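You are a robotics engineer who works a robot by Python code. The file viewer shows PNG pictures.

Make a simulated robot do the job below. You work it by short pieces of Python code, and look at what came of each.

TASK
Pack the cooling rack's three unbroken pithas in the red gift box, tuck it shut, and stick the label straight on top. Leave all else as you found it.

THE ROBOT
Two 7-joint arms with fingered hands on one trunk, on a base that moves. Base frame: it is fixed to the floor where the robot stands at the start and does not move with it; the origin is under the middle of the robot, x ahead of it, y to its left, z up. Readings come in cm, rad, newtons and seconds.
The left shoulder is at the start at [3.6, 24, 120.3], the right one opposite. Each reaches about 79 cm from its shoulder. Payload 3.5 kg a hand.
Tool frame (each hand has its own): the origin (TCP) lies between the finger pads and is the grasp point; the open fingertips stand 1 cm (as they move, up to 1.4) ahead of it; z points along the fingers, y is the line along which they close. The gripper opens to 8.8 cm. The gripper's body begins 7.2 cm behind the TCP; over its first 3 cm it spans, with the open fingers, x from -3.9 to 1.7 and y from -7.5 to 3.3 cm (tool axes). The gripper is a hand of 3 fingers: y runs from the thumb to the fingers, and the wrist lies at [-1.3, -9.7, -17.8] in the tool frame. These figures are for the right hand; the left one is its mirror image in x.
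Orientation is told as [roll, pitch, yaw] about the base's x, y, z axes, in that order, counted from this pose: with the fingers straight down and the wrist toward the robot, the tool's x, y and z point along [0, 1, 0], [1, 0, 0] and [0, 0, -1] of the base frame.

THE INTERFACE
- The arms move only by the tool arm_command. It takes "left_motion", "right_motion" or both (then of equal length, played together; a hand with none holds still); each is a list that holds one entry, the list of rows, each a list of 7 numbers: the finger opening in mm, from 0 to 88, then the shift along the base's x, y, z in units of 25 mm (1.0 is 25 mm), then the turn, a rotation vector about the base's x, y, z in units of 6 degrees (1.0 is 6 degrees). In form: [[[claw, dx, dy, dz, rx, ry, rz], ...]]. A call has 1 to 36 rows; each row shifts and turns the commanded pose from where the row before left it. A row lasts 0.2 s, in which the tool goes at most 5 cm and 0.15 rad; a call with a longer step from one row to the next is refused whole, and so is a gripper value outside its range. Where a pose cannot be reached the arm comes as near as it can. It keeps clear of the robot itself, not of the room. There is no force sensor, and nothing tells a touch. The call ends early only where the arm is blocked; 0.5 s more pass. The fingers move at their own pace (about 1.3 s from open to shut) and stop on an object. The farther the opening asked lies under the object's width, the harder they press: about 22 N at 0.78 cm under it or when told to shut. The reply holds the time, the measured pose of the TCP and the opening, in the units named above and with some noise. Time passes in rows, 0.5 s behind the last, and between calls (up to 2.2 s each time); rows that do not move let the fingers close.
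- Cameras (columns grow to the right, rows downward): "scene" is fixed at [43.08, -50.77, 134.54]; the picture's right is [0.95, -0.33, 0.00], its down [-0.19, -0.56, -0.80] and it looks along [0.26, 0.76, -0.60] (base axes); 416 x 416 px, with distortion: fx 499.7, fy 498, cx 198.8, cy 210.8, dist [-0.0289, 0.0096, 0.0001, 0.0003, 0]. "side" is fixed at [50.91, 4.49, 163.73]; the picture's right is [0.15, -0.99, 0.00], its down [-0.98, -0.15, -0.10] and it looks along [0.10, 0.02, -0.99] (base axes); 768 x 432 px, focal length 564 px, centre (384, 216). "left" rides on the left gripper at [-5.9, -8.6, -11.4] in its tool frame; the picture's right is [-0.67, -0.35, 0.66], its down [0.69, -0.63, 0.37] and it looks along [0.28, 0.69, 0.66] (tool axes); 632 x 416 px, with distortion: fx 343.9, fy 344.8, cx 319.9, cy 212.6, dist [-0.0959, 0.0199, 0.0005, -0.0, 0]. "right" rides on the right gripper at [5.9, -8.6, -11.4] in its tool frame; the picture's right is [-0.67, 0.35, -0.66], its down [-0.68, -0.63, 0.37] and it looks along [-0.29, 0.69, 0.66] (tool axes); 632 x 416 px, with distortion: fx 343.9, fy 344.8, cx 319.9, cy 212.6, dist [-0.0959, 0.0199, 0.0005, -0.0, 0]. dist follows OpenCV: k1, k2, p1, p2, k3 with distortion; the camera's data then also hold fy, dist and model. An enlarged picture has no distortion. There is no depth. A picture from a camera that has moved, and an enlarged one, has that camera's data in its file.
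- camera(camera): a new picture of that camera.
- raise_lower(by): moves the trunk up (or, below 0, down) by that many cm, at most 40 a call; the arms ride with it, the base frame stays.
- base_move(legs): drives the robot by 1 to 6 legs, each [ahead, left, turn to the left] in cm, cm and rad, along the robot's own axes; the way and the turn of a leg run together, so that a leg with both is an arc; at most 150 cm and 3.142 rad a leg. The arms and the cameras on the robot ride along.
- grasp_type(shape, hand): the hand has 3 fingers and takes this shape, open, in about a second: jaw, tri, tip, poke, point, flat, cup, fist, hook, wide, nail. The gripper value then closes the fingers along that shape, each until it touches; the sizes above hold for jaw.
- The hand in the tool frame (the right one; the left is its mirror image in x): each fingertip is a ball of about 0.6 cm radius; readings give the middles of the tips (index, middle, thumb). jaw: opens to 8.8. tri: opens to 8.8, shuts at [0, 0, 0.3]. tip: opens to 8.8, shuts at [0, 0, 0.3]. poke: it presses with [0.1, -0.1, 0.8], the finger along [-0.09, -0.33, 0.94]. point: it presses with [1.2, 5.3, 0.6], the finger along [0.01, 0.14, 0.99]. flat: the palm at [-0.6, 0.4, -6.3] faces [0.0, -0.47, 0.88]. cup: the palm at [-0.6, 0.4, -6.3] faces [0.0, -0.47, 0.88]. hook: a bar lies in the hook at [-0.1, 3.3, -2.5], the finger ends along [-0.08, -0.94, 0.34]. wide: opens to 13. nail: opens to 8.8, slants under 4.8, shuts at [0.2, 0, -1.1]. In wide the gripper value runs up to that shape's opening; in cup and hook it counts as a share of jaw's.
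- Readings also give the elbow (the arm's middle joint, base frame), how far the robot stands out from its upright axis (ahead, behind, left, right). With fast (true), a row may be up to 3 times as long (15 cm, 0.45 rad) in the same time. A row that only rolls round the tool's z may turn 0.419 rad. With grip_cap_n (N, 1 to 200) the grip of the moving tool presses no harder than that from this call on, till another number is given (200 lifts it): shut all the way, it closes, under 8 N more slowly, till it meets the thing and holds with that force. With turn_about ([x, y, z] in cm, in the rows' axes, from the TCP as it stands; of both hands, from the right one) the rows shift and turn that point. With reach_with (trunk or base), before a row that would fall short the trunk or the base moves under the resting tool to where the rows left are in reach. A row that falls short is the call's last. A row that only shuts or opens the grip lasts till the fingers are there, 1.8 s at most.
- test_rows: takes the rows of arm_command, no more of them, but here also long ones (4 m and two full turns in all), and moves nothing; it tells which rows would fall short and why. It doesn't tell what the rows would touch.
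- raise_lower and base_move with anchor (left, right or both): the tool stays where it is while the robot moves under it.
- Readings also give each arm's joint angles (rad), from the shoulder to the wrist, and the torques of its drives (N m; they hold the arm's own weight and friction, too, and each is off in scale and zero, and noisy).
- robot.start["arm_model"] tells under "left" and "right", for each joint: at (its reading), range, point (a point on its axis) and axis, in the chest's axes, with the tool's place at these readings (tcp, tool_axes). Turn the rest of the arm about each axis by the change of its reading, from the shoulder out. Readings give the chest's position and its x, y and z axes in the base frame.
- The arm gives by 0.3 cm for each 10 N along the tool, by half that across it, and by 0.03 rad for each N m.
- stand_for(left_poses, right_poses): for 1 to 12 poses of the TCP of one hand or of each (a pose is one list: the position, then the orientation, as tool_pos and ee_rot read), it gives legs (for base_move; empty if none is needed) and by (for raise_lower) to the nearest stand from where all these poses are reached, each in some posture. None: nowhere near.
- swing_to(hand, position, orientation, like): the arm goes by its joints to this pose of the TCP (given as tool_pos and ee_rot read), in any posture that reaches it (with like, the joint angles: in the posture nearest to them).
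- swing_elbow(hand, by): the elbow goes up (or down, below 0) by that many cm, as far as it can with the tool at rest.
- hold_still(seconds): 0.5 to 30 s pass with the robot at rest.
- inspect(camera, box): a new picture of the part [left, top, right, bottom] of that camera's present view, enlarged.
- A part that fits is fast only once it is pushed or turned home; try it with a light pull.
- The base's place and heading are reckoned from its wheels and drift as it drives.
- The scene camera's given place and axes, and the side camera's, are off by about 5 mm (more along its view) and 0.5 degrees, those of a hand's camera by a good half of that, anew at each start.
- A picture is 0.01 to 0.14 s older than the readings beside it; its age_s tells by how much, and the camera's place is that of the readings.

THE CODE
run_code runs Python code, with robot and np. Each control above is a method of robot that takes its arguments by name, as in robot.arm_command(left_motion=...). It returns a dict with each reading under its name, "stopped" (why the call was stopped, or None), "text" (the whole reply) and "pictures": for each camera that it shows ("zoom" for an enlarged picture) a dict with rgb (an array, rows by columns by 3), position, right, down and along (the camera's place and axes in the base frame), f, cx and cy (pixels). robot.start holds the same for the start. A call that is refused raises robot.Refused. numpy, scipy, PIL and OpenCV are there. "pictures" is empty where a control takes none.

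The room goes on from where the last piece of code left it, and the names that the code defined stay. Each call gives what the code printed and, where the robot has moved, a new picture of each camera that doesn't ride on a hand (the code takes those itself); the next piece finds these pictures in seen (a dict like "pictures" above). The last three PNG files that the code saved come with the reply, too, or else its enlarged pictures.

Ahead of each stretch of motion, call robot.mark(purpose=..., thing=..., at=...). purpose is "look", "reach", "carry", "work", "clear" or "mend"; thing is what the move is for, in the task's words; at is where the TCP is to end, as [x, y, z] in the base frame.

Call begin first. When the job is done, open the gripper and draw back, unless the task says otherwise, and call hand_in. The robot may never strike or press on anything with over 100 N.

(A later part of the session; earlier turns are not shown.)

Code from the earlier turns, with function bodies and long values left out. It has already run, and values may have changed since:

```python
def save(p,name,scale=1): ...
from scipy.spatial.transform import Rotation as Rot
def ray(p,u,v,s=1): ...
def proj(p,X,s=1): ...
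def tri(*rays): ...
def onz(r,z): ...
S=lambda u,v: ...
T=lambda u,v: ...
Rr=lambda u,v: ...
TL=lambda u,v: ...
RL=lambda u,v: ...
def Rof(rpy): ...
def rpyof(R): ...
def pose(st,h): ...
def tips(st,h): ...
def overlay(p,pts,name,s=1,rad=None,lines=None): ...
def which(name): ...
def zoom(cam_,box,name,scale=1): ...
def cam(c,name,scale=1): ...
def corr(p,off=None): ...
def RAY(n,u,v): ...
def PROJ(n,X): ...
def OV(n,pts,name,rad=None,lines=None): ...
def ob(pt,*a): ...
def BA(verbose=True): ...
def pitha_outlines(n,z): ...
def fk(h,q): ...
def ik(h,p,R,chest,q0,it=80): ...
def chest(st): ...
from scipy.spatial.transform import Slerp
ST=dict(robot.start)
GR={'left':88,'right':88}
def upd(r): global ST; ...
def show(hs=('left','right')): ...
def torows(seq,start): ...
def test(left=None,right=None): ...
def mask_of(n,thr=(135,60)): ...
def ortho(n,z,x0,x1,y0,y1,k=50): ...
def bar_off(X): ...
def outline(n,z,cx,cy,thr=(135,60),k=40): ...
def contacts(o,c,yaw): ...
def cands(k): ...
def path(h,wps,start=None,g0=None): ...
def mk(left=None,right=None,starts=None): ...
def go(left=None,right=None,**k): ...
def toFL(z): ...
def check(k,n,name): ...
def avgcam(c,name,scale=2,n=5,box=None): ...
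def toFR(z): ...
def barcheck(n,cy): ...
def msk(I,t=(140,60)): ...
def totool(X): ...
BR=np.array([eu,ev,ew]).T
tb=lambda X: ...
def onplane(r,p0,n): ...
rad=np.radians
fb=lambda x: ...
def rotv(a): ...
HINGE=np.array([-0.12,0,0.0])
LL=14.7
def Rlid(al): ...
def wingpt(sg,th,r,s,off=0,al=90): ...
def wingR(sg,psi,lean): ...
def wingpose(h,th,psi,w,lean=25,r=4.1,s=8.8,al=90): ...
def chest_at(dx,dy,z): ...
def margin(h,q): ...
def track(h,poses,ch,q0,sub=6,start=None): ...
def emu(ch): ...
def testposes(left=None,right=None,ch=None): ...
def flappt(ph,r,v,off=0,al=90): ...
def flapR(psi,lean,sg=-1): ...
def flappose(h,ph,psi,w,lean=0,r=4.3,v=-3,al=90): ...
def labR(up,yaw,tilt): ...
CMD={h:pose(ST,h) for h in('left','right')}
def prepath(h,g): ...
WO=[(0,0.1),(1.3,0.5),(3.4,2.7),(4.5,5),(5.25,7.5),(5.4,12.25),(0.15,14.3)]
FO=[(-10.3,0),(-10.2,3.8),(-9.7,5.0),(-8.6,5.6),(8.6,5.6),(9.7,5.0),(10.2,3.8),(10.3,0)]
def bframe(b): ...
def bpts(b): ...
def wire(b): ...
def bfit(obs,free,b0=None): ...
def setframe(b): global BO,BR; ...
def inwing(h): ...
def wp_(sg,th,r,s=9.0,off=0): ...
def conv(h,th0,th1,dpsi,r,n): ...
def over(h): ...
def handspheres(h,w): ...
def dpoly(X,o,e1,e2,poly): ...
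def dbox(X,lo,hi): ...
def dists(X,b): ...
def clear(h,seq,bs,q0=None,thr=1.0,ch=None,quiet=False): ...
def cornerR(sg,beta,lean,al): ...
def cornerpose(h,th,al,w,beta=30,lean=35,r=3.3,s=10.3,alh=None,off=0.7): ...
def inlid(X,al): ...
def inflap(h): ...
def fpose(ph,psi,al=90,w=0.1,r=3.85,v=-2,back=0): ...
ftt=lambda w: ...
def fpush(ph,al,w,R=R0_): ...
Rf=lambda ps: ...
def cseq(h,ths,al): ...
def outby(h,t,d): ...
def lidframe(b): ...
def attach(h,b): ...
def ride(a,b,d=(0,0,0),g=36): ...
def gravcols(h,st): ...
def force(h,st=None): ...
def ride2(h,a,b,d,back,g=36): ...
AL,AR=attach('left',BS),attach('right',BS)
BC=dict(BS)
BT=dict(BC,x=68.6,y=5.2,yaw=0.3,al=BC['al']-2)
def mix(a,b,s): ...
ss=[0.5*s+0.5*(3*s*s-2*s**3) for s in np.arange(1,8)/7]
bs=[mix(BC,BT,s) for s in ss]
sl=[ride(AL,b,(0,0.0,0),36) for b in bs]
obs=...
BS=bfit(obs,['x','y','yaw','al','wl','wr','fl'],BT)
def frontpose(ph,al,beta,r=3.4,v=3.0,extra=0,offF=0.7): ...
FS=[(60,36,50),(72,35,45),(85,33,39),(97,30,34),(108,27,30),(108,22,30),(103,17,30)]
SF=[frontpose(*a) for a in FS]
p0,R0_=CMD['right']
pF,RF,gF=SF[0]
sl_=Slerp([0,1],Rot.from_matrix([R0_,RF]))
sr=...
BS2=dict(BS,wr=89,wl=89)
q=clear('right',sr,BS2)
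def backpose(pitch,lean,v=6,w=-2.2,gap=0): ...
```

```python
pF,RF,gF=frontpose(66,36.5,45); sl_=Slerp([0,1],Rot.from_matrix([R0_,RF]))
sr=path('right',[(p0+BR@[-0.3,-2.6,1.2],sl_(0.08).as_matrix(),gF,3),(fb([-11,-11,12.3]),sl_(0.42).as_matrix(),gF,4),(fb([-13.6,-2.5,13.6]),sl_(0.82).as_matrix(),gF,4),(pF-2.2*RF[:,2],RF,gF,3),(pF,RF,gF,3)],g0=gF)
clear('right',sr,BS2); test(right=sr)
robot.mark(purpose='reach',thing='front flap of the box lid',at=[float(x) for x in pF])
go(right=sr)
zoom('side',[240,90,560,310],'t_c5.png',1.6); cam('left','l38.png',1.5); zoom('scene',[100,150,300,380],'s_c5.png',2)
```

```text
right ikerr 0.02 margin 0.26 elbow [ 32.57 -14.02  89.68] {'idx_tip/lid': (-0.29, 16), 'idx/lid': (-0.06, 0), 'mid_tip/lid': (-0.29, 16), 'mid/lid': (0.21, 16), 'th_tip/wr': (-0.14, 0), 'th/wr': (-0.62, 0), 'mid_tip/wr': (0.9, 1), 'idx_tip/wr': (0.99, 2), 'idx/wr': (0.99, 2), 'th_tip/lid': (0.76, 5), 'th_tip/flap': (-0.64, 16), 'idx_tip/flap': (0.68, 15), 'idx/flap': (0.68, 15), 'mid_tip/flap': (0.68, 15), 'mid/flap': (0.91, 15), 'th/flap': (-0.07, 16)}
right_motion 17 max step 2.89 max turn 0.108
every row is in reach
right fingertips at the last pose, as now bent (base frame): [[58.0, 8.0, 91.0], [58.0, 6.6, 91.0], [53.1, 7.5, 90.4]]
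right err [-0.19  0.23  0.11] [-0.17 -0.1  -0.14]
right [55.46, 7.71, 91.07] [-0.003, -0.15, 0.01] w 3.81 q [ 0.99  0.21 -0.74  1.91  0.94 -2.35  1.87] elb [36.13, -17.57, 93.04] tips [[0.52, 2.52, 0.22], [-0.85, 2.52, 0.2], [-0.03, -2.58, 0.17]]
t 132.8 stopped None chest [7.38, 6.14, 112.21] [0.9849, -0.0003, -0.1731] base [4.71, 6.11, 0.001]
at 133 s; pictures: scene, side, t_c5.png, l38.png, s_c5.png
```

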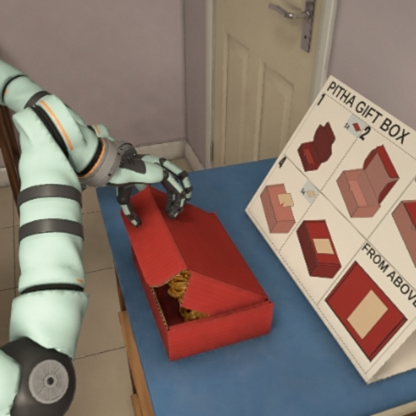

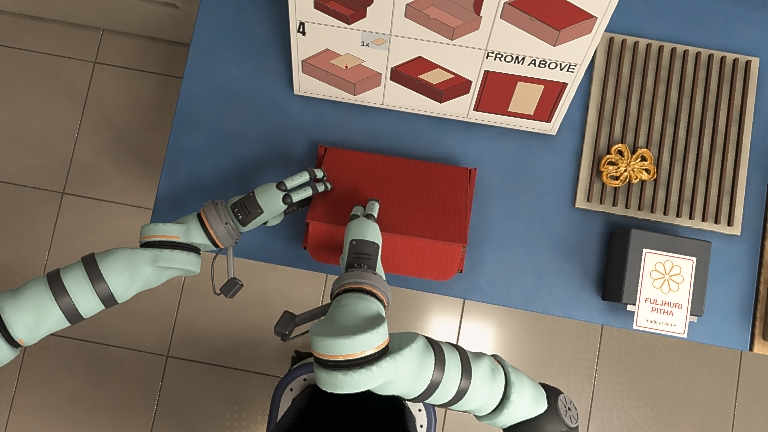

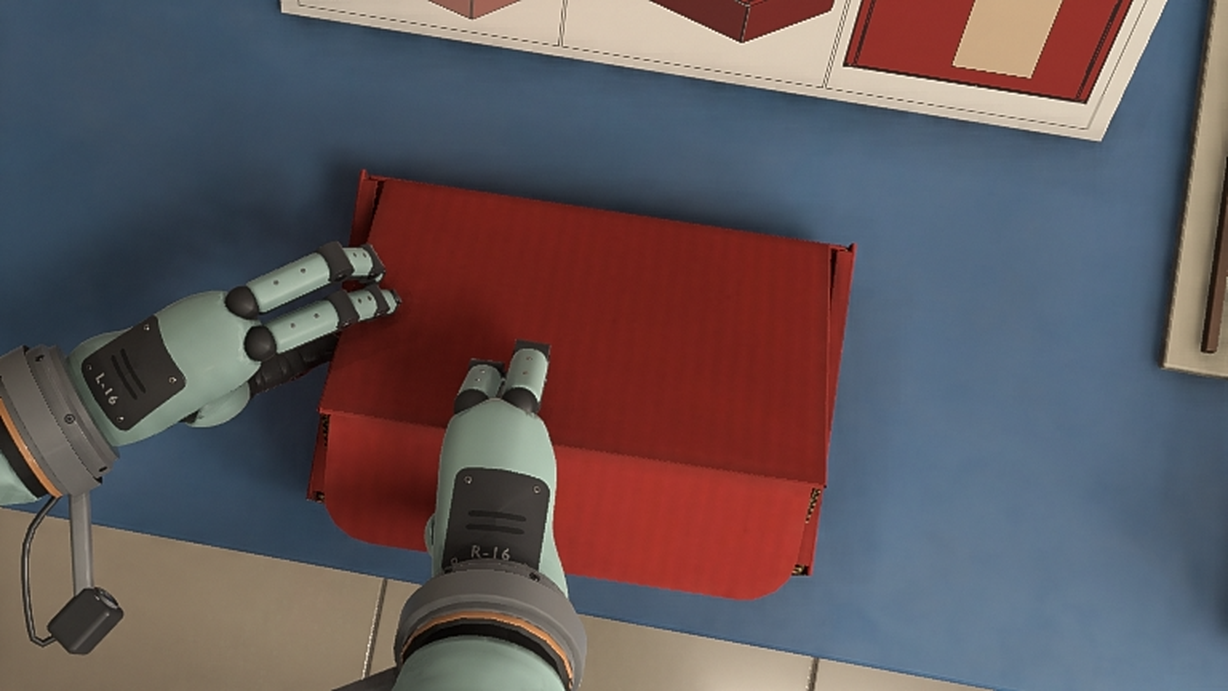

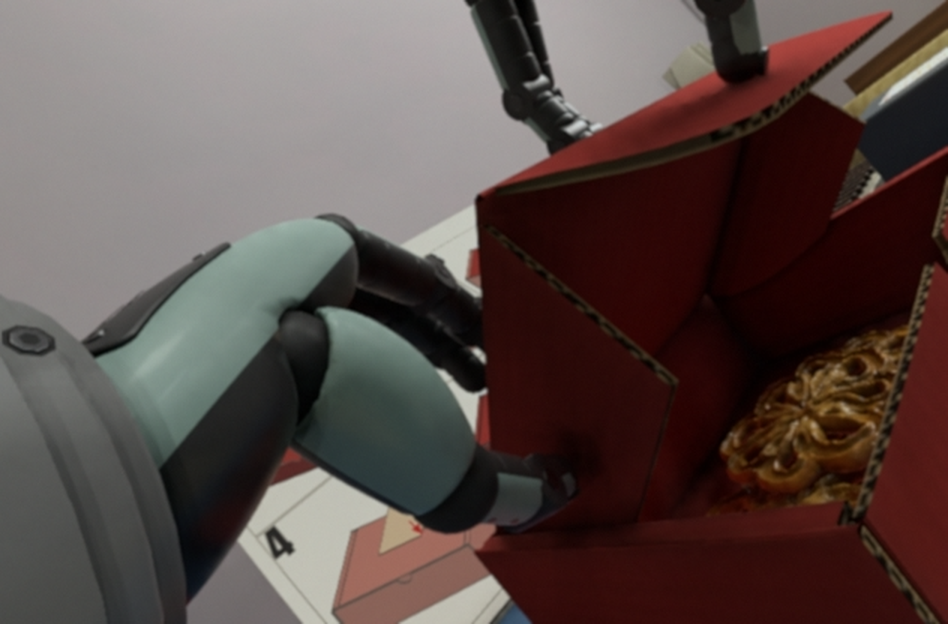

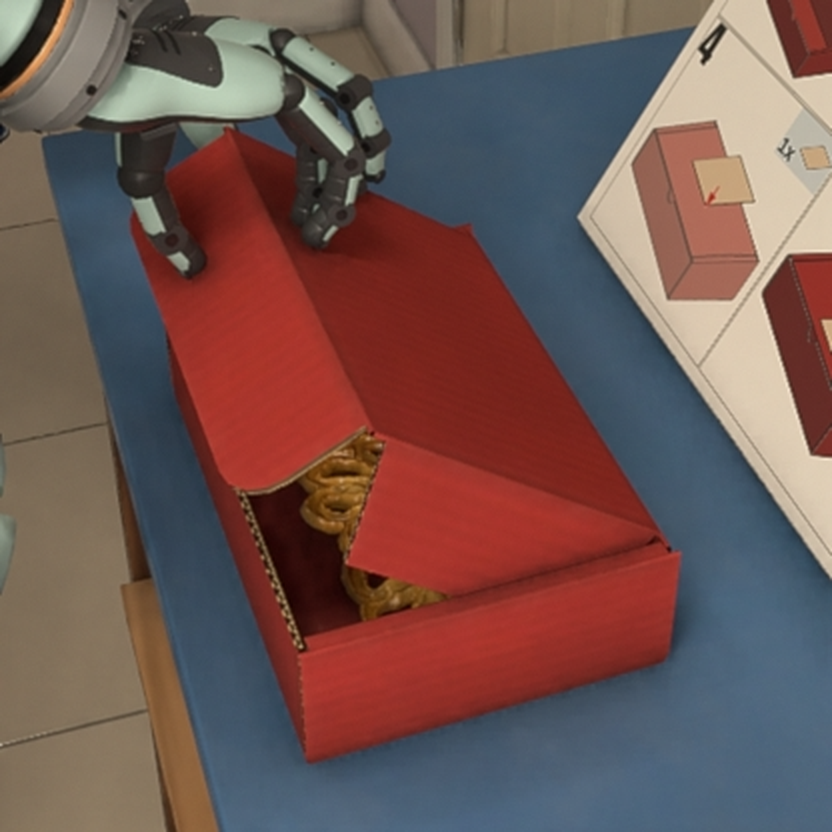

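```python
show()
print(BS)
import inspect as _i
cam('side','t_d0.png',1.5); cam('scene','s_d0.png',2)
```

```text
left [60.76, 15.33, 86.76] [-0.153, -0.837, -0.783] w 3.46 q [ 0.96  1.05 -1.21  1.74  1.17  0.3  -0.04] elb [31.35, 51.17, 102.28] tips [[-0.58, 2.33, 0.42], [0.85, 2.43, 0.33], [0.02, -2.34, 0.18]]
right [55.46, 7.71, 91.07] [-0.003, -0.15, 0.01] w 3.81 q [ 0.99  0.21 -0.74  1.91  0.94 -2.35  1.87] elb [36.13, -17.57, 93.04] tips [[0.52, 2.52, 0.22], [-0.85, 2.52, 0.2], [-0.03, -2.58, 0.17]]
t 132.8 stopped None chest [7.38, 6.14, 112.21] [0.9849, -0.0003, -0.1731] base [4.71, 6.11, 0.001]
{'x': np.float64(68.50221267925843), 'y': np.float64(4.628310899773993), 'z': 82.65, 'yaw': np.float64(0.6838102051063233), 'pit': 0, 'rol': 0, 'al': np.float64(37.44901996489145), 'wl': np.float64(87.82224758107795), 'wr': np.float64(115.99543461791522), 'fl': np.float64(58.209571020157895)}
at 133 s; pictures: t_d0.png, s_d0.png
```

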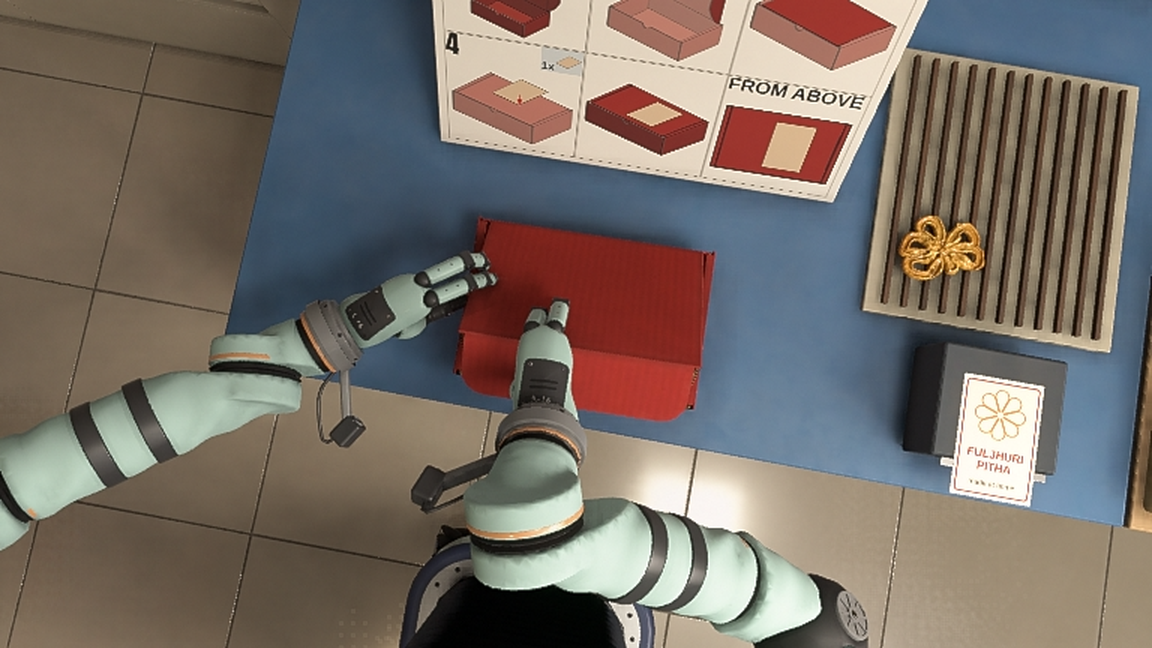

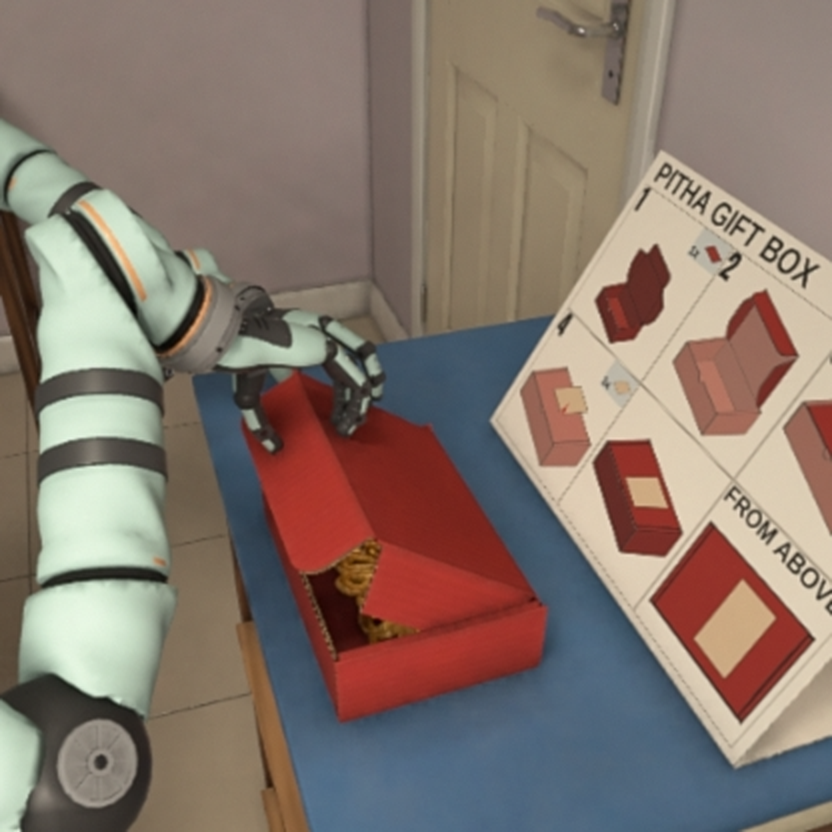

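```python
obs=[('lidL','t_c5.png',319,411),('lidR','t_c5.png',826,487),('FLT','t_c5.png',307,499),('FRT','t_c5.png',812,575),('BLT','t_c5.png',362,170),('BRT','t_c5.png',856,244),
('FRT','s_c5.png',301,654),('FRB','s_c5.png',307,763),('BRT','s_c5.png',682,553),('BRB','s_c5.png',669,659),('BLT','s_c5.png',471,224),('lidL','s_c5.png',229,127),('lidR','s_c5.png',373,434),('wingR','s_c5.png',349,565),
('lidL','l38.png',478,197),('wingL','l38.png',677,382),('wingR','l38.png',864,123),('flapR','l38.png',890,14),('FLT','l38.png',861,526),('BLT','l38.png',476,551)]
b=bfit(obs,['x','y','yaw','al','wl','wr','fl'])
print(FO,WO,HINGE,LL)
OV('s_c5.png',[],'o1.png',lines=wire(b)); OV('t_c5.png',[],'o2.png',lines=wire(b))
```

```text
{'x': 68.23, 'y': 4.58, 'z': 82.65, 'yaw': 0.12, 'pit': 0.0, 'rol': 0.0, 'al': 37.14, 'wl': 86.44, 'wr': 84.61, 'fl': 64.33}
[('lidL', 't_c5.png', 0.2), ('lidR', 't_c5.png', 0.18), ('FLT', 't_c5.png', 0.17), ('FRT', 't_c5.png', 0.17), ('BLT', 't_c5.png', 0.18), ('BRT', 't_c5.png', 0.18), ('FRT', 's_c5.png', 0.11), ('FRB', 's_c5.png', 0.15), ('BRT', 's_c5.png', 0.26), ('BRB', 's_c5.png', 0.23), ('BLT', 's_c5.png', 0.11), ('lidL', 's_c5.png', 0.11), ('lidR', 's_c5.png', 0.13), ('wingR', 's_c5.png', 0.02), ('lidL', 'l38.png', 0.17), ('wingL', 'l38.png', 0.08), ('wingR', 'l38.png', 0.1), ('flapR', 'l38.png', 0.07), ('FLT', 'l38.png', 0.22), ('BLT', 'l38.png', 0.26)]
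[(-10.3, 0), (-10.2, 3.8), (-9.7, 5.0), (-8.6, 5.6), (8.6, 5.6), (9.7, 5.0), (10.2, 3.8), (10.3, 0)] [(0, 0.1), (1.3, 0.5), (3.4, 2.7), (4.5, 5), (5.25, 7.5), (5.4, 12.25), (0.15, 14.3)] [-0.12  0.    0.  ] 14.7
at 133 s; pictures: o1.png, o2.png
```

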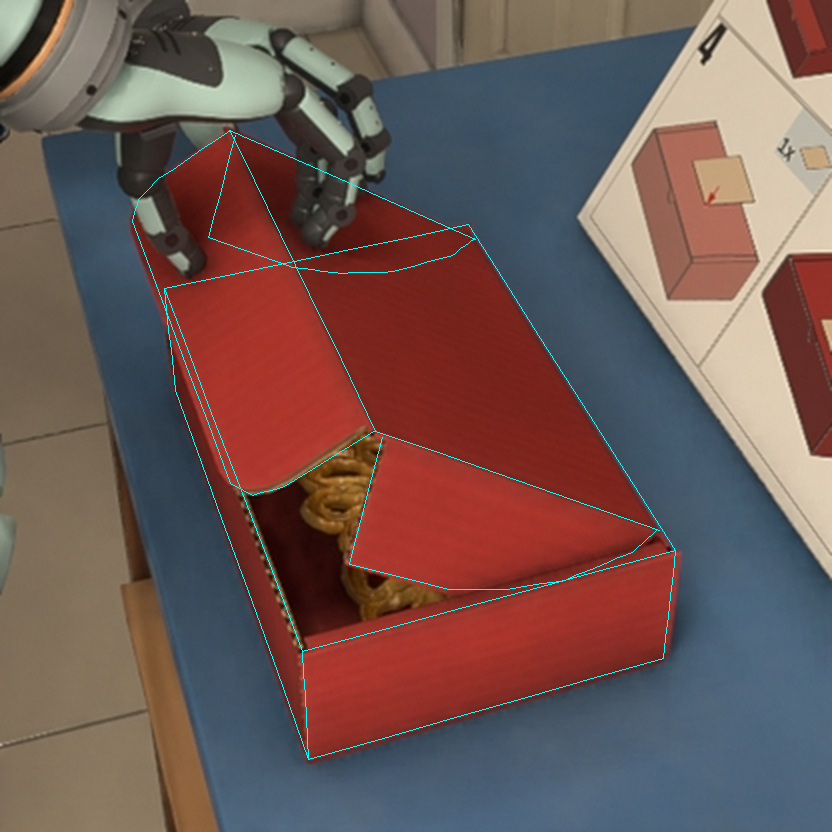

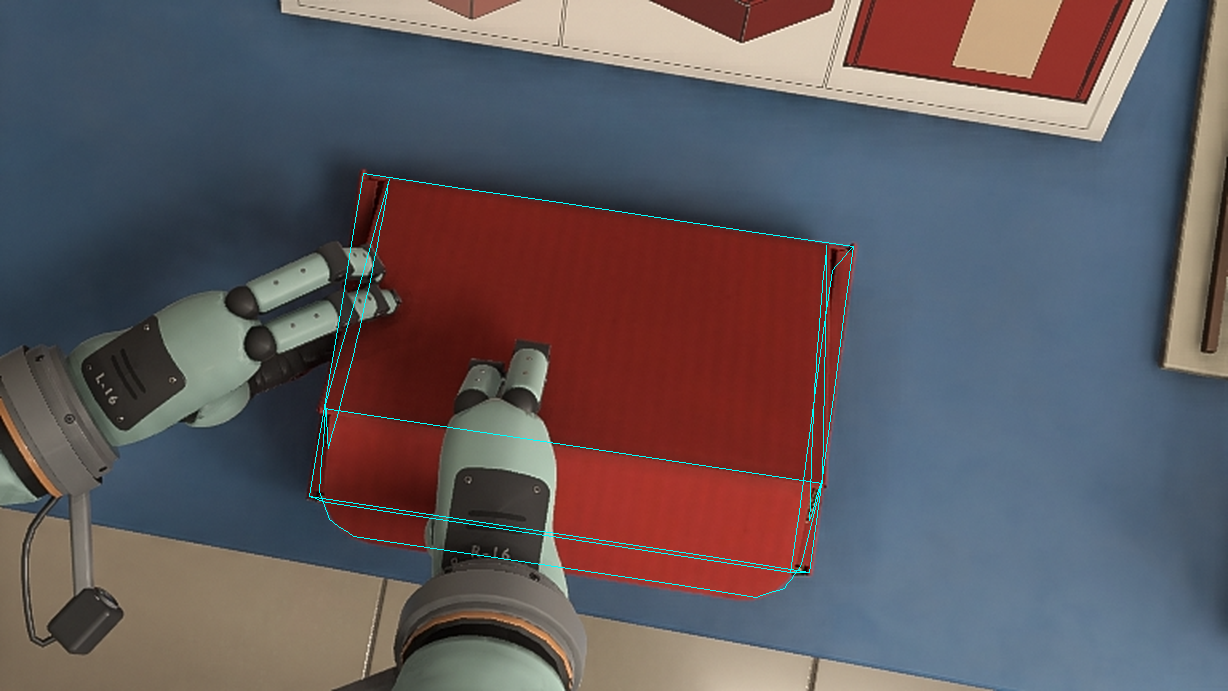

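```python
BS=b; setframe(BS)
for h in('left','right'):
    print(h,'box',tb(tips(ST,h)).round(2).tolist(),'lid',inlid(tips(ST,h),BS['al']).round(2).tolist())
print(inflap('right').round(2)); print(inwing('left'))
print(CMD['left'][0],rpyof(CMD['left'][1]),GR)
pB,RB=backpose(32,40,6,-1.8,0.3); print(pB,rpyof(RB))
p0,R0=CMD['left']
print(R0.round(2)); print(RB.round(2))
print(np.degrees(Rot.from_matrix(RB@R0.T).as_rotvec()))
for pit,lean,v in[(32,40,6),(25,45,6),(20,50,7),(30,50,7),(32,45,5),(35,45,6)]:
    pB_,RB_=backpose(pit,lean,v,-1.8,0.1)
    print(pit,lean,v,pB_); q=clear('left',[(pB_,RB_,0)]*3,BS,thr=1.2); print(q)
```

```text
left box [[-6.63, 9.04, 5.62], [-5.5, 9.93, 5.61], [-8.47, 11.77, 2.25]] lid [[0.55, 9.04, 8.58], [1.22, 9.93, 7.68], [-3.25, 11.77, 8.02]]
right box [[-10.25, 3.7, 8.58], [-10.24, 2.33, 8.6], [-15.29, 3.11, 7.87]] lid [[0.72, 3.7, 13.25], [0.75, 2.33, 13.26], [-2.89, 3.11, 16.85]]
[[-1.28  3.7  -0.99]
 [-1.3   2.33 -0.97]
 [ 3.53  3.11  0.68]]
[[-0.63  8.58 -1.27]
 [-1.24  7.68 -0.34]
 [ 3.33  8.02  1.22]]
[60.79 15.23 87.04] [-0.15 -0.84 -0.78] {'left': 36, 'right': np.float64(37.799252383393416)}
[69.74 10.72 80.66] [-0.7   0.56  0.  ]
[[ 0.78  0.47  0.41]
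 [ 0.62 -0.47 -0.63]
 [-0.1   0.74 -0.66]]
[[-0.34  0.85 -0.4 ]
 [ 0.77  0.   -0.64]
 [-0.55 -0.53 -0.65]]
[-1.33 86.22 31.55]
32 40 6 [69.54 10.72 80.66]
left ikerr 0.00 margin 0.62 elbow [ 42.2   32.92 104.43] {'mid_tip/back': (0.84, 2), 'th_tip/back': (0.08, 0), 'th/back': (0.05, 2), 'th_tip/lid': (1.19, 0), 'th/lid': (0.04, 2)}
[ 1.4   0.46 -1.28  0.65  2.24 -1.08  0.95]
25 45 6 [69.55 10.74 80.73]
left ikerr 0.01 margin 0.69 elbow [ 41.45  36.85 104.36] {'mid_tip/back': (0.96, 2), 'th_tip/back': (0.08, 2), 'th/back': (-0.19, 2), 'th_tip/lid': (1.2, 2), 'th/lid': (-0.16, 2), 'th/wl': (1.19, 0)}
[ 1.36  0.59 -1.35  0.9   2.17 -0.8   0.93]
20 50 7 [69.55 11.75 80.77]
left ikerr 0.01 margin 0.67 elbow [ 40.56  39.41 104.03] {'mid_tip/back': (1.04, 0), 'th_tip/back': (0.08, 2), 'th/back': (-0.4, 0), 'th/sideL': (0.45, 2), 'th_tip/lid': (1.2, 2), 'th/lid': (-0.46, 0), 'th/wl': (0.1, 2)}
[ 1.32  0.67 -1.38  1.01  2.19 -0.6   0.82]
30 50 7 [69.53 11.75 80.66]
left ikerr 0.01 margin 0.52 elbow [ 41.28  36.83 103.8 ] {'mid_tip/back': (0.83, 2), 'th_tip/back': (0.08, 0), 'th/back': (-0.12, 2), 'th/sideL': (0.63, 0), 'th_tip/lid': (1.2, 2), 'th/lid': (-0.12, 0), 'th/wl': (0.41, 2)}
[ 1.35  0.58 -1.33  0.82  2.34 -0.86  0.87]
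32 45 5 [69.53  9.74 80.65]
left ikerr 0.01 margin 0.58 elbow [ 42.01  33.59 104.06] {'mid_tip/back': (0.81, 2), 'th_tip/back': (0.08, 0), 'th/back': (-0.01, 0), 'th_tip/lid': (1.2, 2), 'th/lid': (0.01, 2)}
[ 1.39  0.48 -1.31  0.7   2.29 -0.99  0.94]
35 45 6 [69.52 10.74 80.62]
left ikerr 0.01 margin 0.50 elbow [ 42.12  32.81 104.1 ] {'mid_tip/back': (0.74, 0), 'th_tip/back': (0.08, 0), 'th/back': (0.07, 0), 'th_tip/lid': (1.19, 0), 'th/lid': (0.08, 0)}
[ 1.4   0.46 -1.3   0.61  2.36 -1.09  0.92]
at 133 s; pictures: none, as the robot has not moved
```

```python
pB,RB=backpose(34,40,6,-1.8,0.1)
sl=Slerp([0,1],Rot.from_matrix([R0,RB])); Rm=lambda t: sl([t]).as_matrix()[0]
wp=[(p0+np.array([-0.2,1.3,1.5]),R0,40,3),(np.array([63.5,18.0,91.0]),Rm(0.3),20,5),(np.array([69.5,14.5,88.0]),Rm(0.85),0,7),(pB+np.array([1.3,0.6,2.5]),RB,0,4),(pB+np.array([0.9,0,0]),RB,0,3),(pB,RB,0,3)]
sA=path('left',wp)
for i in range(0,len(sA),2):
    pass
q=clear('left',sA,BS,thr=1.0); print(q)
qq=np.array(ST['left_joint angles'])
for p,R,g in sA:
    qq,e,pts=ik('left',p,R,chest(ST),qq,it=40); print(qq.round(2),round(e,2),pts[3].round(1))
test(left=sA)
```

```text
left ikerr 0.02 margin 0.29 elbow [ 41.86  31.45 102.94] {'idx_tip/lid': (0.42, 0), 'idx/lid': (0.58, 0), 'mid_tip/lid': (0.97, 0), 'idx_tip/wl': (0.92, 0), 'idx/wl': (0.91, 0), 'th_tip/wl': (0.67, 0), 'th_tip/back': (0.08, 24), 'th/back': (0.09, 24), 'th/lid': (0.09, 24), 'mid_tip/back': (0.8, 24)}
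[ 1.35  0.39 -1.    0.56  2.03 -1.24  0.99]
[ 0.97  1.06 -1.21  1.74  1.17  0.31 -0.03] 0.0 [ 31.6  51.5 102.3]
[ 0.97  1.09 -1.21  1.76  1.17  0.31 -0.02] 0.02 [ 31.4  52.  102.9]
[ 0.98  1.11 -1.21  1.77  1.17  0.31  0.  ] 0.02 [ 31.2  52.3 103.6]
[ 0.97  1.12 -1.15  1.8   1.32  0.18 -0.01] 0.02 [ 30.8  52.7 103.7]
[ 0.82  1.05 -0.87  1.81  1.43 -0.1   0.03] 0.02 [ 29.4  52.3 100.5]
[ 0.8   1.02 -0.78  1.8   1.35 -0.26  0.24] 0.01 [29.5 51.9 99.8]
[ 0.83  1.01 -0.76  1.78  1.36 -0.38  0.39] 0.01 [ 30.2  51.6 100.1]
[ 0.88  1.   -0.77  1.75  1.38 -0.47  0.5 ] 0.0 [ 31.1  51.1 100.7]
[ 0.93  0.99 -0.79  1.7   1.42 -0.58  0.64] 0.01 [ 32.3  50.4 101.4]
[ 1.    0.96 -0.82  1.64  1.48 -0.68  0.74] 0.01 [ 33.7  49.4 102.1]
[ 1.07  0.92 -0.85  1.55  1.56 -0.78  0.83] 0.01 [ 35.2  48.1 102.8]
[ 1.14  0.88 -0.89  1.45  1.65 -0.87  0.9 ] 0.01 [ 36.7  46.5 103.5]
[ 1.2   0.82 -0.92  1.33  1.74 -0.96  0.96] 0.01 [ 38.1  44.6 104. ]
[ 1.25  0.76 -0.95  1.2   1.83 -1.05  1.01] 0.01 [ 39.4  42.5 104.5]
[ 1.3   0.69 -0.97  1.06  1.92 -1.15  1.05] 0.01 [ 40.5  40.3 104.9]
[ 1.33  0.63 -0.98  0.95  1.96 -1.19  1.05] 0.01 [ 41.1  38.4 104.8]
[ 1.35  0.55 -0.99  0.82  1.99 -1.22  1.04] 0.01 [ 41.7  36.1 104.6]
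[ 1.38  0.46 -0.99  0.65  2.03 -1.26  1.01] 0.0 [ 42.2  33.3 104.5]
[ 1.41  0.37 -0.97  0.46  2.07 -1.31  0.96] 0.02 [ 42.5  30.2 104.7]
[ 1.42  0.33 -0.96  0.38  2.08 -1.3   0.91] 0.01 [ 42.4  29.  104.4]
[ 1.41  0.3  -0.96  0.33  2.08 -1.28  0.87] 0.02 [ 42.3  28.2 104.2]
[ 1.41  0.3  -0.96  0.34  2.07 -1.28  0.86] 0.01 [ 42.2  28.2 103.9]
[ 1.38  0.34 -0.98  0.44  2.06 -1.26  0.92] 0.01 [ 42.1  29.7 103.4]
[ 1.36  0.38 -0.99  0.53  2.04 -1.25  0.97] 0.01 [ 41.9  30.9 103.1]
[ 1.35  0.39 -1.    0.56  2.03 -1.24  0.99] 0.0 [ 41.9  31.5 102.9]
left_motion 25 max step 1.69 max turn 0.129
every row is in reach
left fingertips at the last pose, as now bent (base frame): [[71.4, 10.0, 79.3], [71.0, 11.2, 78.5], [67.4, 10.6, 81.8]]
at 133 s; pictures: scene, side
```

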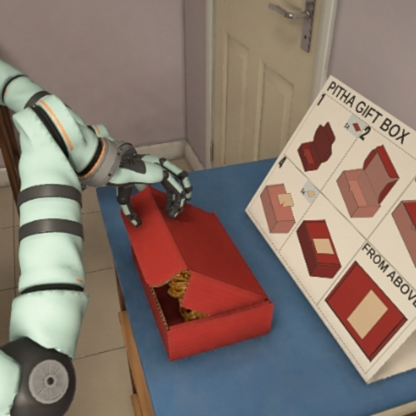

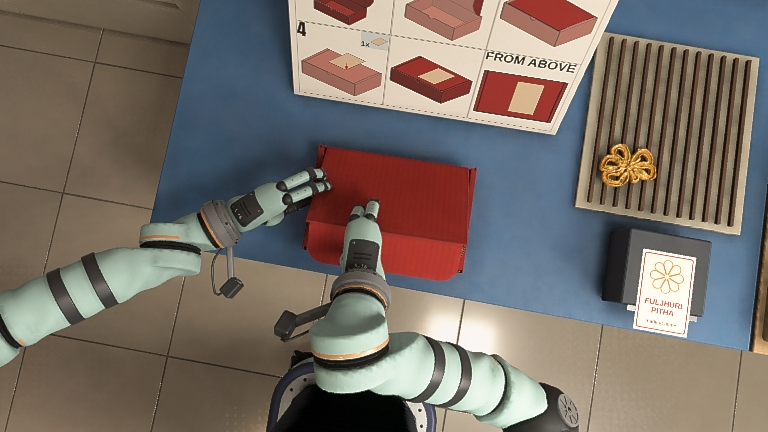

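```python
robot.mark(purpose='reach',thing='back wall of the red gift box (to steady it)',at=[round(float(x),1) for x in pB])
r=go(left=sA)
print(tb(tips(ST,'left')).round(2))
zoom('scene',[100,130,320,370],'s_d1.png',1); zoom('side',[260,110,520,310],'t_d1.png',1); cam('right','r_d1.png',1.5)
```

```text
left err [-0.14 -0.22 -0.06] [-26.45 -61.83   8.27]
left [69.39, 10.5, 80.58] [-0.697, 0.594, -0.002] w 0.0 q [ 1.33  0.42 -0.99  0.64  2.   -1.24  1.03] elb [41.59, 32.14, 102.81] tips [[-0.53, 0.14, 0.32], [1.03, 0.27, 0.36], [0.25, 0.14, 0.18]]
t 139.0 stopped None chest [7.47, 6.11, 112.16] [0.9847, -0.0002, -0.1745] base [4.71, 6.11, 0.001]
[[ 1.18  5.43 -1.67]
 [ 1.9   6.04 -2.92]
 [ 1.44  5.87 -2.27]]
at 140 s; pictures: scene, side, s_d1.png, t_d1.png, r_d1.png
```

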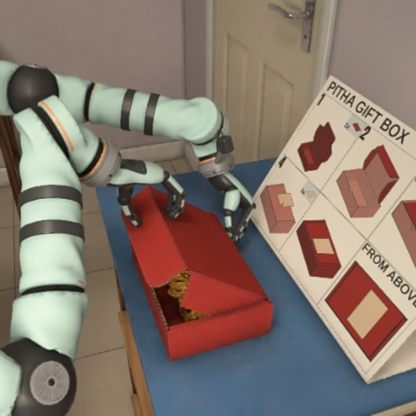

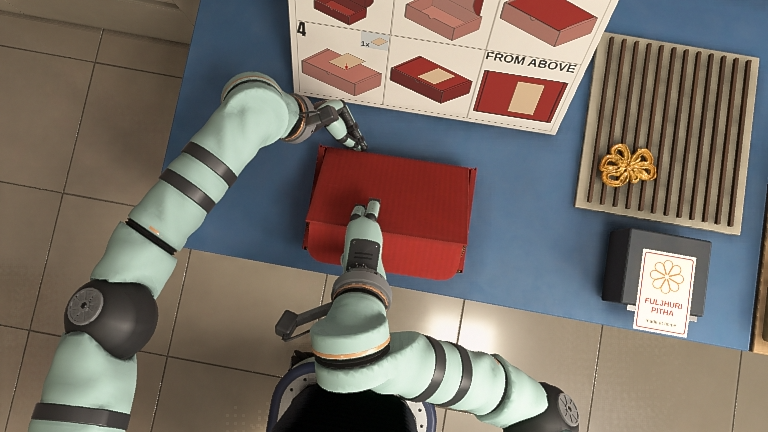

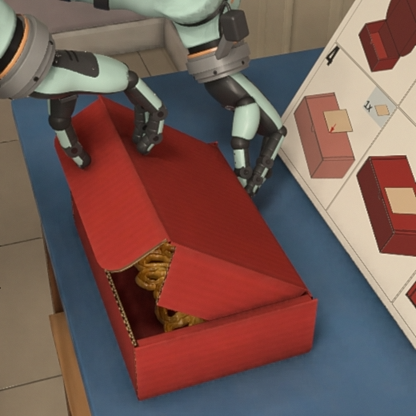

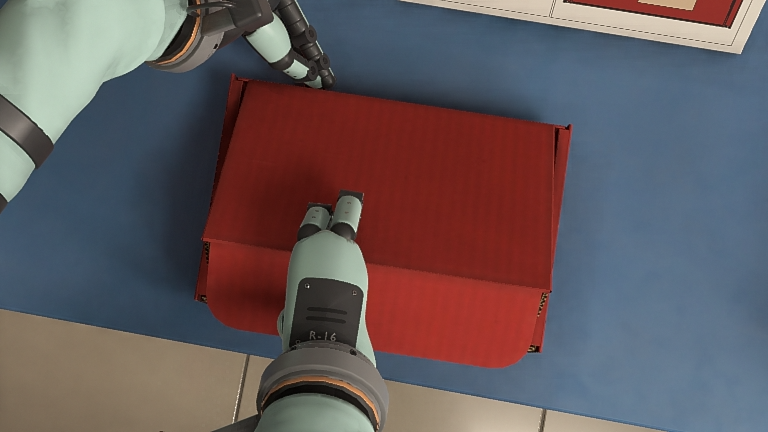

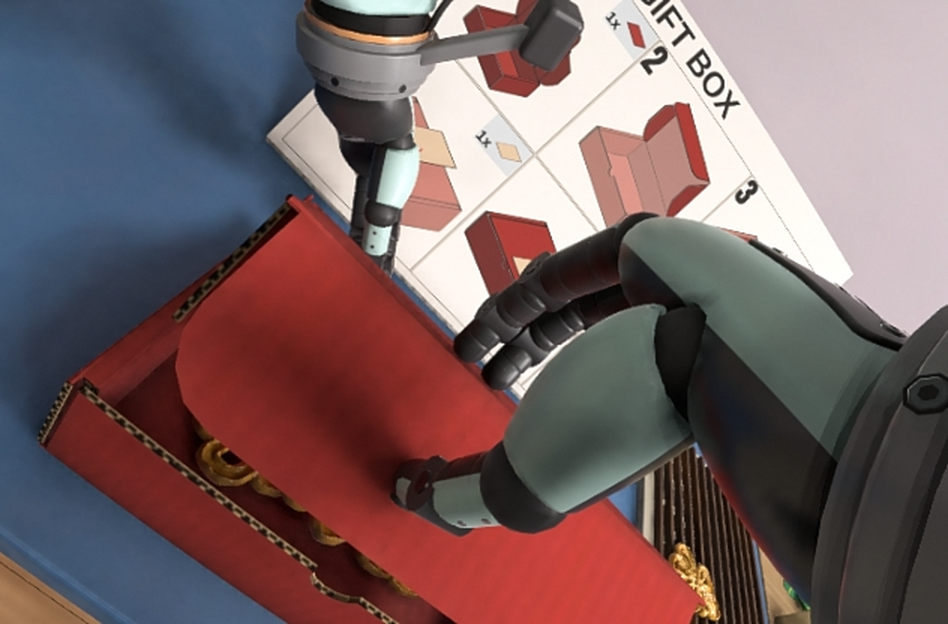

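```python
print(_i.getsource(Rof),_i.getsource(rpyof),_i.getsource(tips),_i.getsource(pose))
R0=np.array([[0,1,0],[1,0,0],[0,0,-1.]])
print(np.degrees(Rot.from_matrix(Rof(ST['left_ee_rot'])@CMD['left'][1].T).as_rotvec()))
print(tb(tips(ST,'left')).round(2)); print(inflap('right').round(2), inlid(tips(ST,'right'),BS['al']).round(2))
cam('left','l_d1.png',1.5)
OV('r_d1.png',[],'o1.png',lines=wire(BS)); OV('l_d1.png',[],'o2.png',lines=wire(BS))
```

```text
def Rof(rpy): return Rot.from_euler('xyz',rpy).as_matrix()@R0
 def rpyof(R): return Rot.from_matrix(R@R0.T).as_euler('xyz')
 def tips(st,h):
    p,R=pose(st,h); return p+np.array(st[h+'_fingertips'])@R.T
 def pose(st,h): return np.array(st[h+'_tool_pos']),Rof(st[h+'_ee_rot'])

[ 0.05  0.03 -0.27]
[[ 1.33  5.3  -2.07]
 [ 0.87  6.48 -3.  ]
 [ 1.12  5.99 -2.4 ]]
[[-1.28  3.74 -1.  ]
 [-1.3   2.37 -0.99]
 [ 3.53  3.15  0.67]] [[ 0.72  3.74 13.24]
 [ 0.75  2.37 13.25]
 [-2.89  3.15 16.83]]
at 142 s; pictures: l_d1.png, o1.png, o2.png
```

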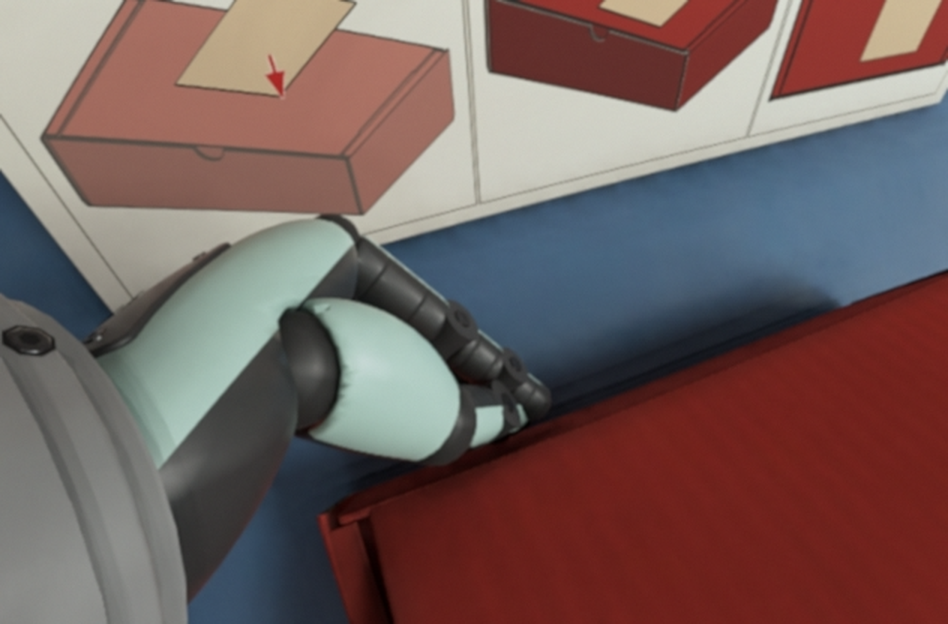

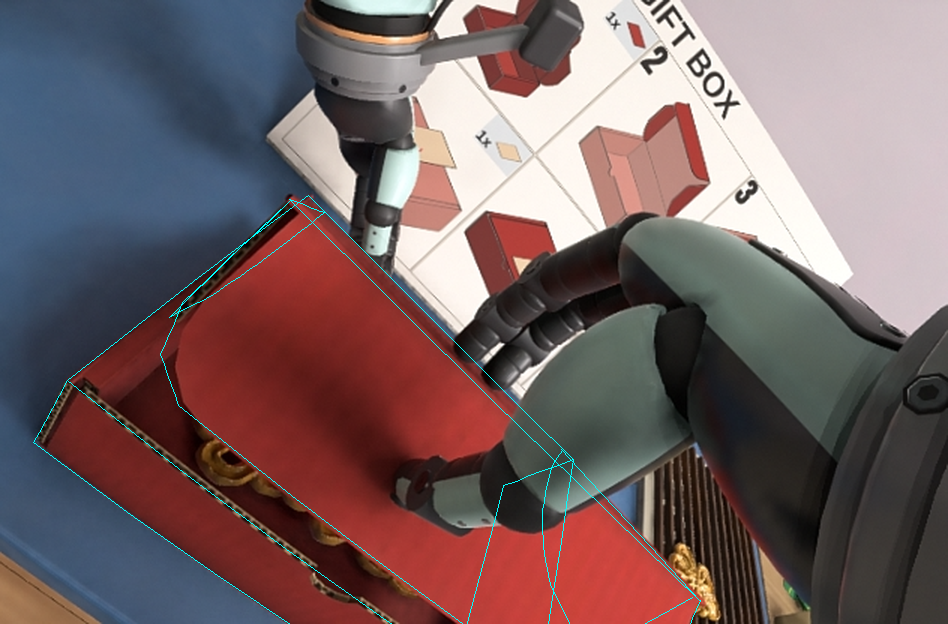

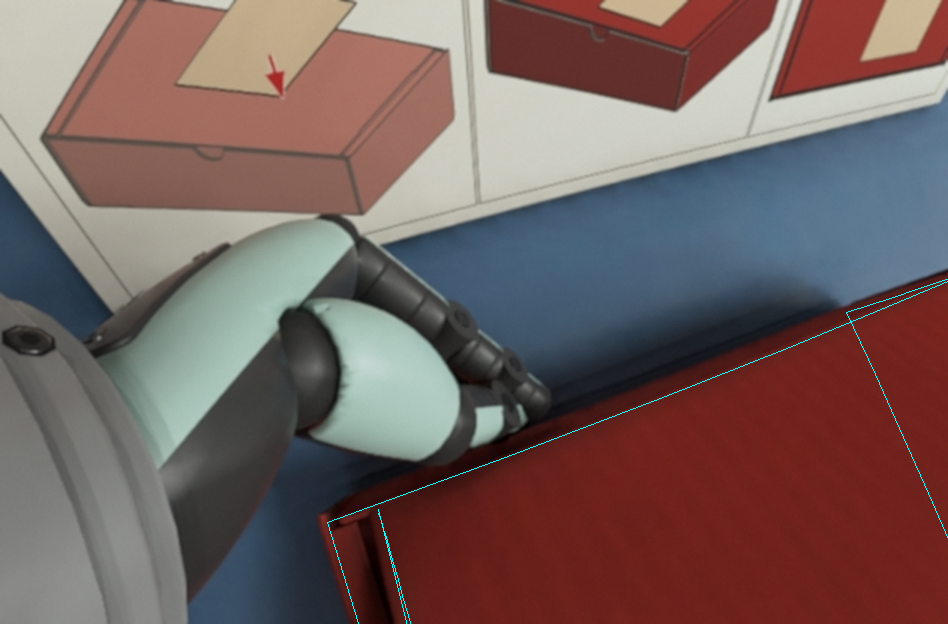

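```python
pL=CMD['left'][0]+BR@np.array([-0.15,-2.6,0.3])
sL=path('left',[(pL,RB,0,4)])
clear('left',sL,BS,thr=0.6)
FS=[(72,35,45),(85,33,39),(97,30,34),(108,27,30),(108,22,30),(103,17,30)]
prev=CMD['right']; print(prev[0],GR)
for ph,al,be in FS:
    p_,R_,g_=frontpose(ph,al,be)
    bb=dict(BS,al=al,fl=ph)
    print(ph,al,be,p_.round(2),rpyof(R_).round(2),round(g_,1),'flap tip',flappt(ph,5.6,0,0.15,al).round(2),'thumb',flappt(ph,3.4,3,0.7,al).round(2),'finger',inlid(p_+R_@np.array([0,g_/20+0.6,0.27]),al).round(2))
    clear('right',[(p_,R_,g_)]*2,bb,thr=0.4)
```

```text
left ikerr 0.01 margin 0.53 elbow [ 42.04  30.03 103.01] {'th_tip/back': (-0.07, 3), 'th/back': (-0.06, 3), 'th/lid': (-0.07, 3)}
[55.65  7.48 90.96] {'left': np.float64(0.0), 'right': np.float64(37.799252383393416)}
72 35 45 [55.47  7.55 90.32] [-0.   -0.17  0.  ] 40.6 flap tip [-16.72   0.     5.18] thumb [-15.3    3.     6.94] finger [ 0.7  3.  12.7]
right ikerr 0.00 margin 0.57 elbow [ 36.05 -18.15  92.58] {'idx_tip/lid': (-0.07, 1), 'idx/lid': (0.28, 1), 'mid_tip/lid': (-0.07, 1), 'th_tip/flap': (0.01, 0)}
85 33 39 [55.52  7.55 89.47] [ 0.   -0.31  0.  ] 39.8 flap tip [-16.01   0.     3.69] thumb [-15.09   3.     5.76] finger [ 0.7   3.   12.43]
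right ikerr 0.01 margin 0.56 elbow [ 35.82 -19.85  92.42] {'idx_tip/lid': (-0.07, 0), 'idx/lid': (0.25, 0), 'mid_tip/lid': (-0.07, 0), 'th_tip/flap': (0.01, 1)}
97 30 34 [55.54  7.55 88.49] [ 0.   -0.45  0.  ] 38.2 flap tip [-15.18   0.     2.25] thumb [-14.82   3.     4.49] finger [ 0.7   3.   12.17]
right ikerr 0.00 margin 0.55 elbow [ 35.5  -21.13  92.22] {'idx_tip/lid': (-0.07, 0), 'idx/lid': (0.23, 1), 'mid_tip/lid': (-0.07, 0), 'th_tip/flap': (0.0, 0)}
108 27 30 [55.65  7.55 87.61] [ 0.   -0.58  0.  ] 35.9 flap tip [-14.24   0.     1.17] thumb [-14.44   3.     3.43] finger [ 0.7   3.   11.92]
right ikerr 0.00 margin 0.56 elbow [ 35.18 -21.89  92.02] {'idx_tip/lid': (-0.06, 1), 'idx/lid': (0.21, 0), 'mid_tip/lid': (-0.06, 1), 'mid/lid': (0.4, 1), 'th_tip/flap': (-0.0, 1)}
108 22 30 [55.27  7.55 86.5 ] [ 0.   -0.66  0.  ] 35.9 flap tip [-14.29   0.    -0.07] thumb [-14.69   3.     2.16] finger [ 0.7   3.   11.92]
right ikerr 0.00 margin 0.58 elbow [ 34.7  -22.28  91.58] {'idx_tip/lid': (-0.07, 0), 'idx/lid': (0.21, 0), 'mid_tip/lid': (-0.07, 0), 'mid/lid': (0.4, 1), 'th_tip/flap': (-0.0, 1)}
103 17 30 [54.69  7.55 85.44] [ 0.   -0.75  0.  ] 36.2 flap tip [-14.72   0.    -1.28] thumb [-15.11   3.     0.95] finger [ 0.7   3.   12.21]
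right ikerr 0.00 margin 0.60 elbow [ 34.09 -22.46  90.99] {'idx_tip/lid': (-0.07, 0), 'idx/lid': (0.21, 0), 'mid_tip/lid': (-0.07, 0), 'mid/lid': (0.4, 1), 'th_tip/flap': (0.0, 0)}
at 142 s; pictures: none, as the robot has not moved
```

```python
def fp2(ph,al,r=3.4,v=3.0,Lg=5.08,offF=0.7):
    th=flappt(ph,r,v,0.7,90)-HINGE; be=np.degrees(np.arccos((offF-th[0])/Lg))
    p_,R_,g_=frontpose(ph,al,be,r,v,0,offF); return p_,R_
g0=GR['right']
wps=[fp2(ph,al,r)+(g0,n) for ph,al,r,n in[(70,36,3.5,4),(85,33,3.45,3),(97,30,3.4,3),(107,26.5,3.4,4)]]
sR=path('right',wps)
for w_ in wps: print(w_[0].round(2),rpyof(w_[1]).round(2))
test(left=sL,right=sR)
robot.mark(purpose='work',thing='front flap of the red gift box (fold it under to tuck it)',at=[round(float(x),1) for x in sR[-1][0]])
r=go(left=sL,right=sR)
print(tb(tips(ST,'left')).round(2),tb(tips(ST,'right')).round(2))
zoom('scene',[100,160,300,380],'s_d2.png',2); zoom('side',[280,120,500,300],'t_d2.png',1.5); cam('right','r_d2.png',1.5)
```

```text
[55.36  7.55 90.69] [-0.  -0.2  0. ]
[55.39  7.55 89.51] [ 0.   -0.36  0.  ]
[55.59  7.55 88.46] [ 0.   -0.44  0.  ]
[55.81  7.55 87.42] [ 0.  -0.5  0. ]
left_motion 14 max step 0.78 max turn 0.0
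right_motion 14 max step 0.46 max turn 0.051
every row is in reach
left fingertips at the last pose, as now bent (base frame): [[69.3, 7.7, 81.0], [69.1, 8.5, 79.9], [69.4, 8.2, 80.6]]
right fingertips at the last pose, as now bent (base frame): [[58.1, 8.0, 88.3], [58.1, 6.7, 88.3], [53.5, 7.6, 86.0]]
left err [ 0.06 -0.03 -0.13] [ 0.1  -0.08 -0.07]
right err [-0.21  0.14  0.09] [-0.1   0.15 -0.  ]
left [69.45, 8.09, 80.81] [-0.696, 0.592, 0.002] w 0.0 q [ 1.36  0.36 -0.99  0.58  1.99 -1.23  1.04] elb [42.04, 30.25, 103.27] tips [[-0.52, -0.2, 0.25], [0.9, 0.29, 0.49], [0.2, 0.1, 0.21]]
right [55.6, 7.69, 87.51] [-0.002, -0.493, 0.003] w 3.91 q [ 0.97  0.35 -1.08  1.96  0.44 -2.05  1.99] elb [35.3, -21.71, 92.66] tips [[0.52, 2.52, 0.22], [-0.85, 2.52, 0.2], [-0.03, -2.58, 0.17]]
t 147.2 stopped None chest [7.47, 6.03, 112.23] [0.9849, -0.0001, -0.1731] base [4.71, 6.11, 0.001]
[[ 1.14  2.95 -1.61]
 [ 0.93  3.88 -2.79]
 [ 1.14  3.53 -2.14]] [[-10.3    3.66   5.86]
 [-10.31   2.29   5.88]
 [-14.82   3.1    3.49]]
at 149 s; pictures: scene, side, s_d2.png, t_d2.png, r_d2.png
```

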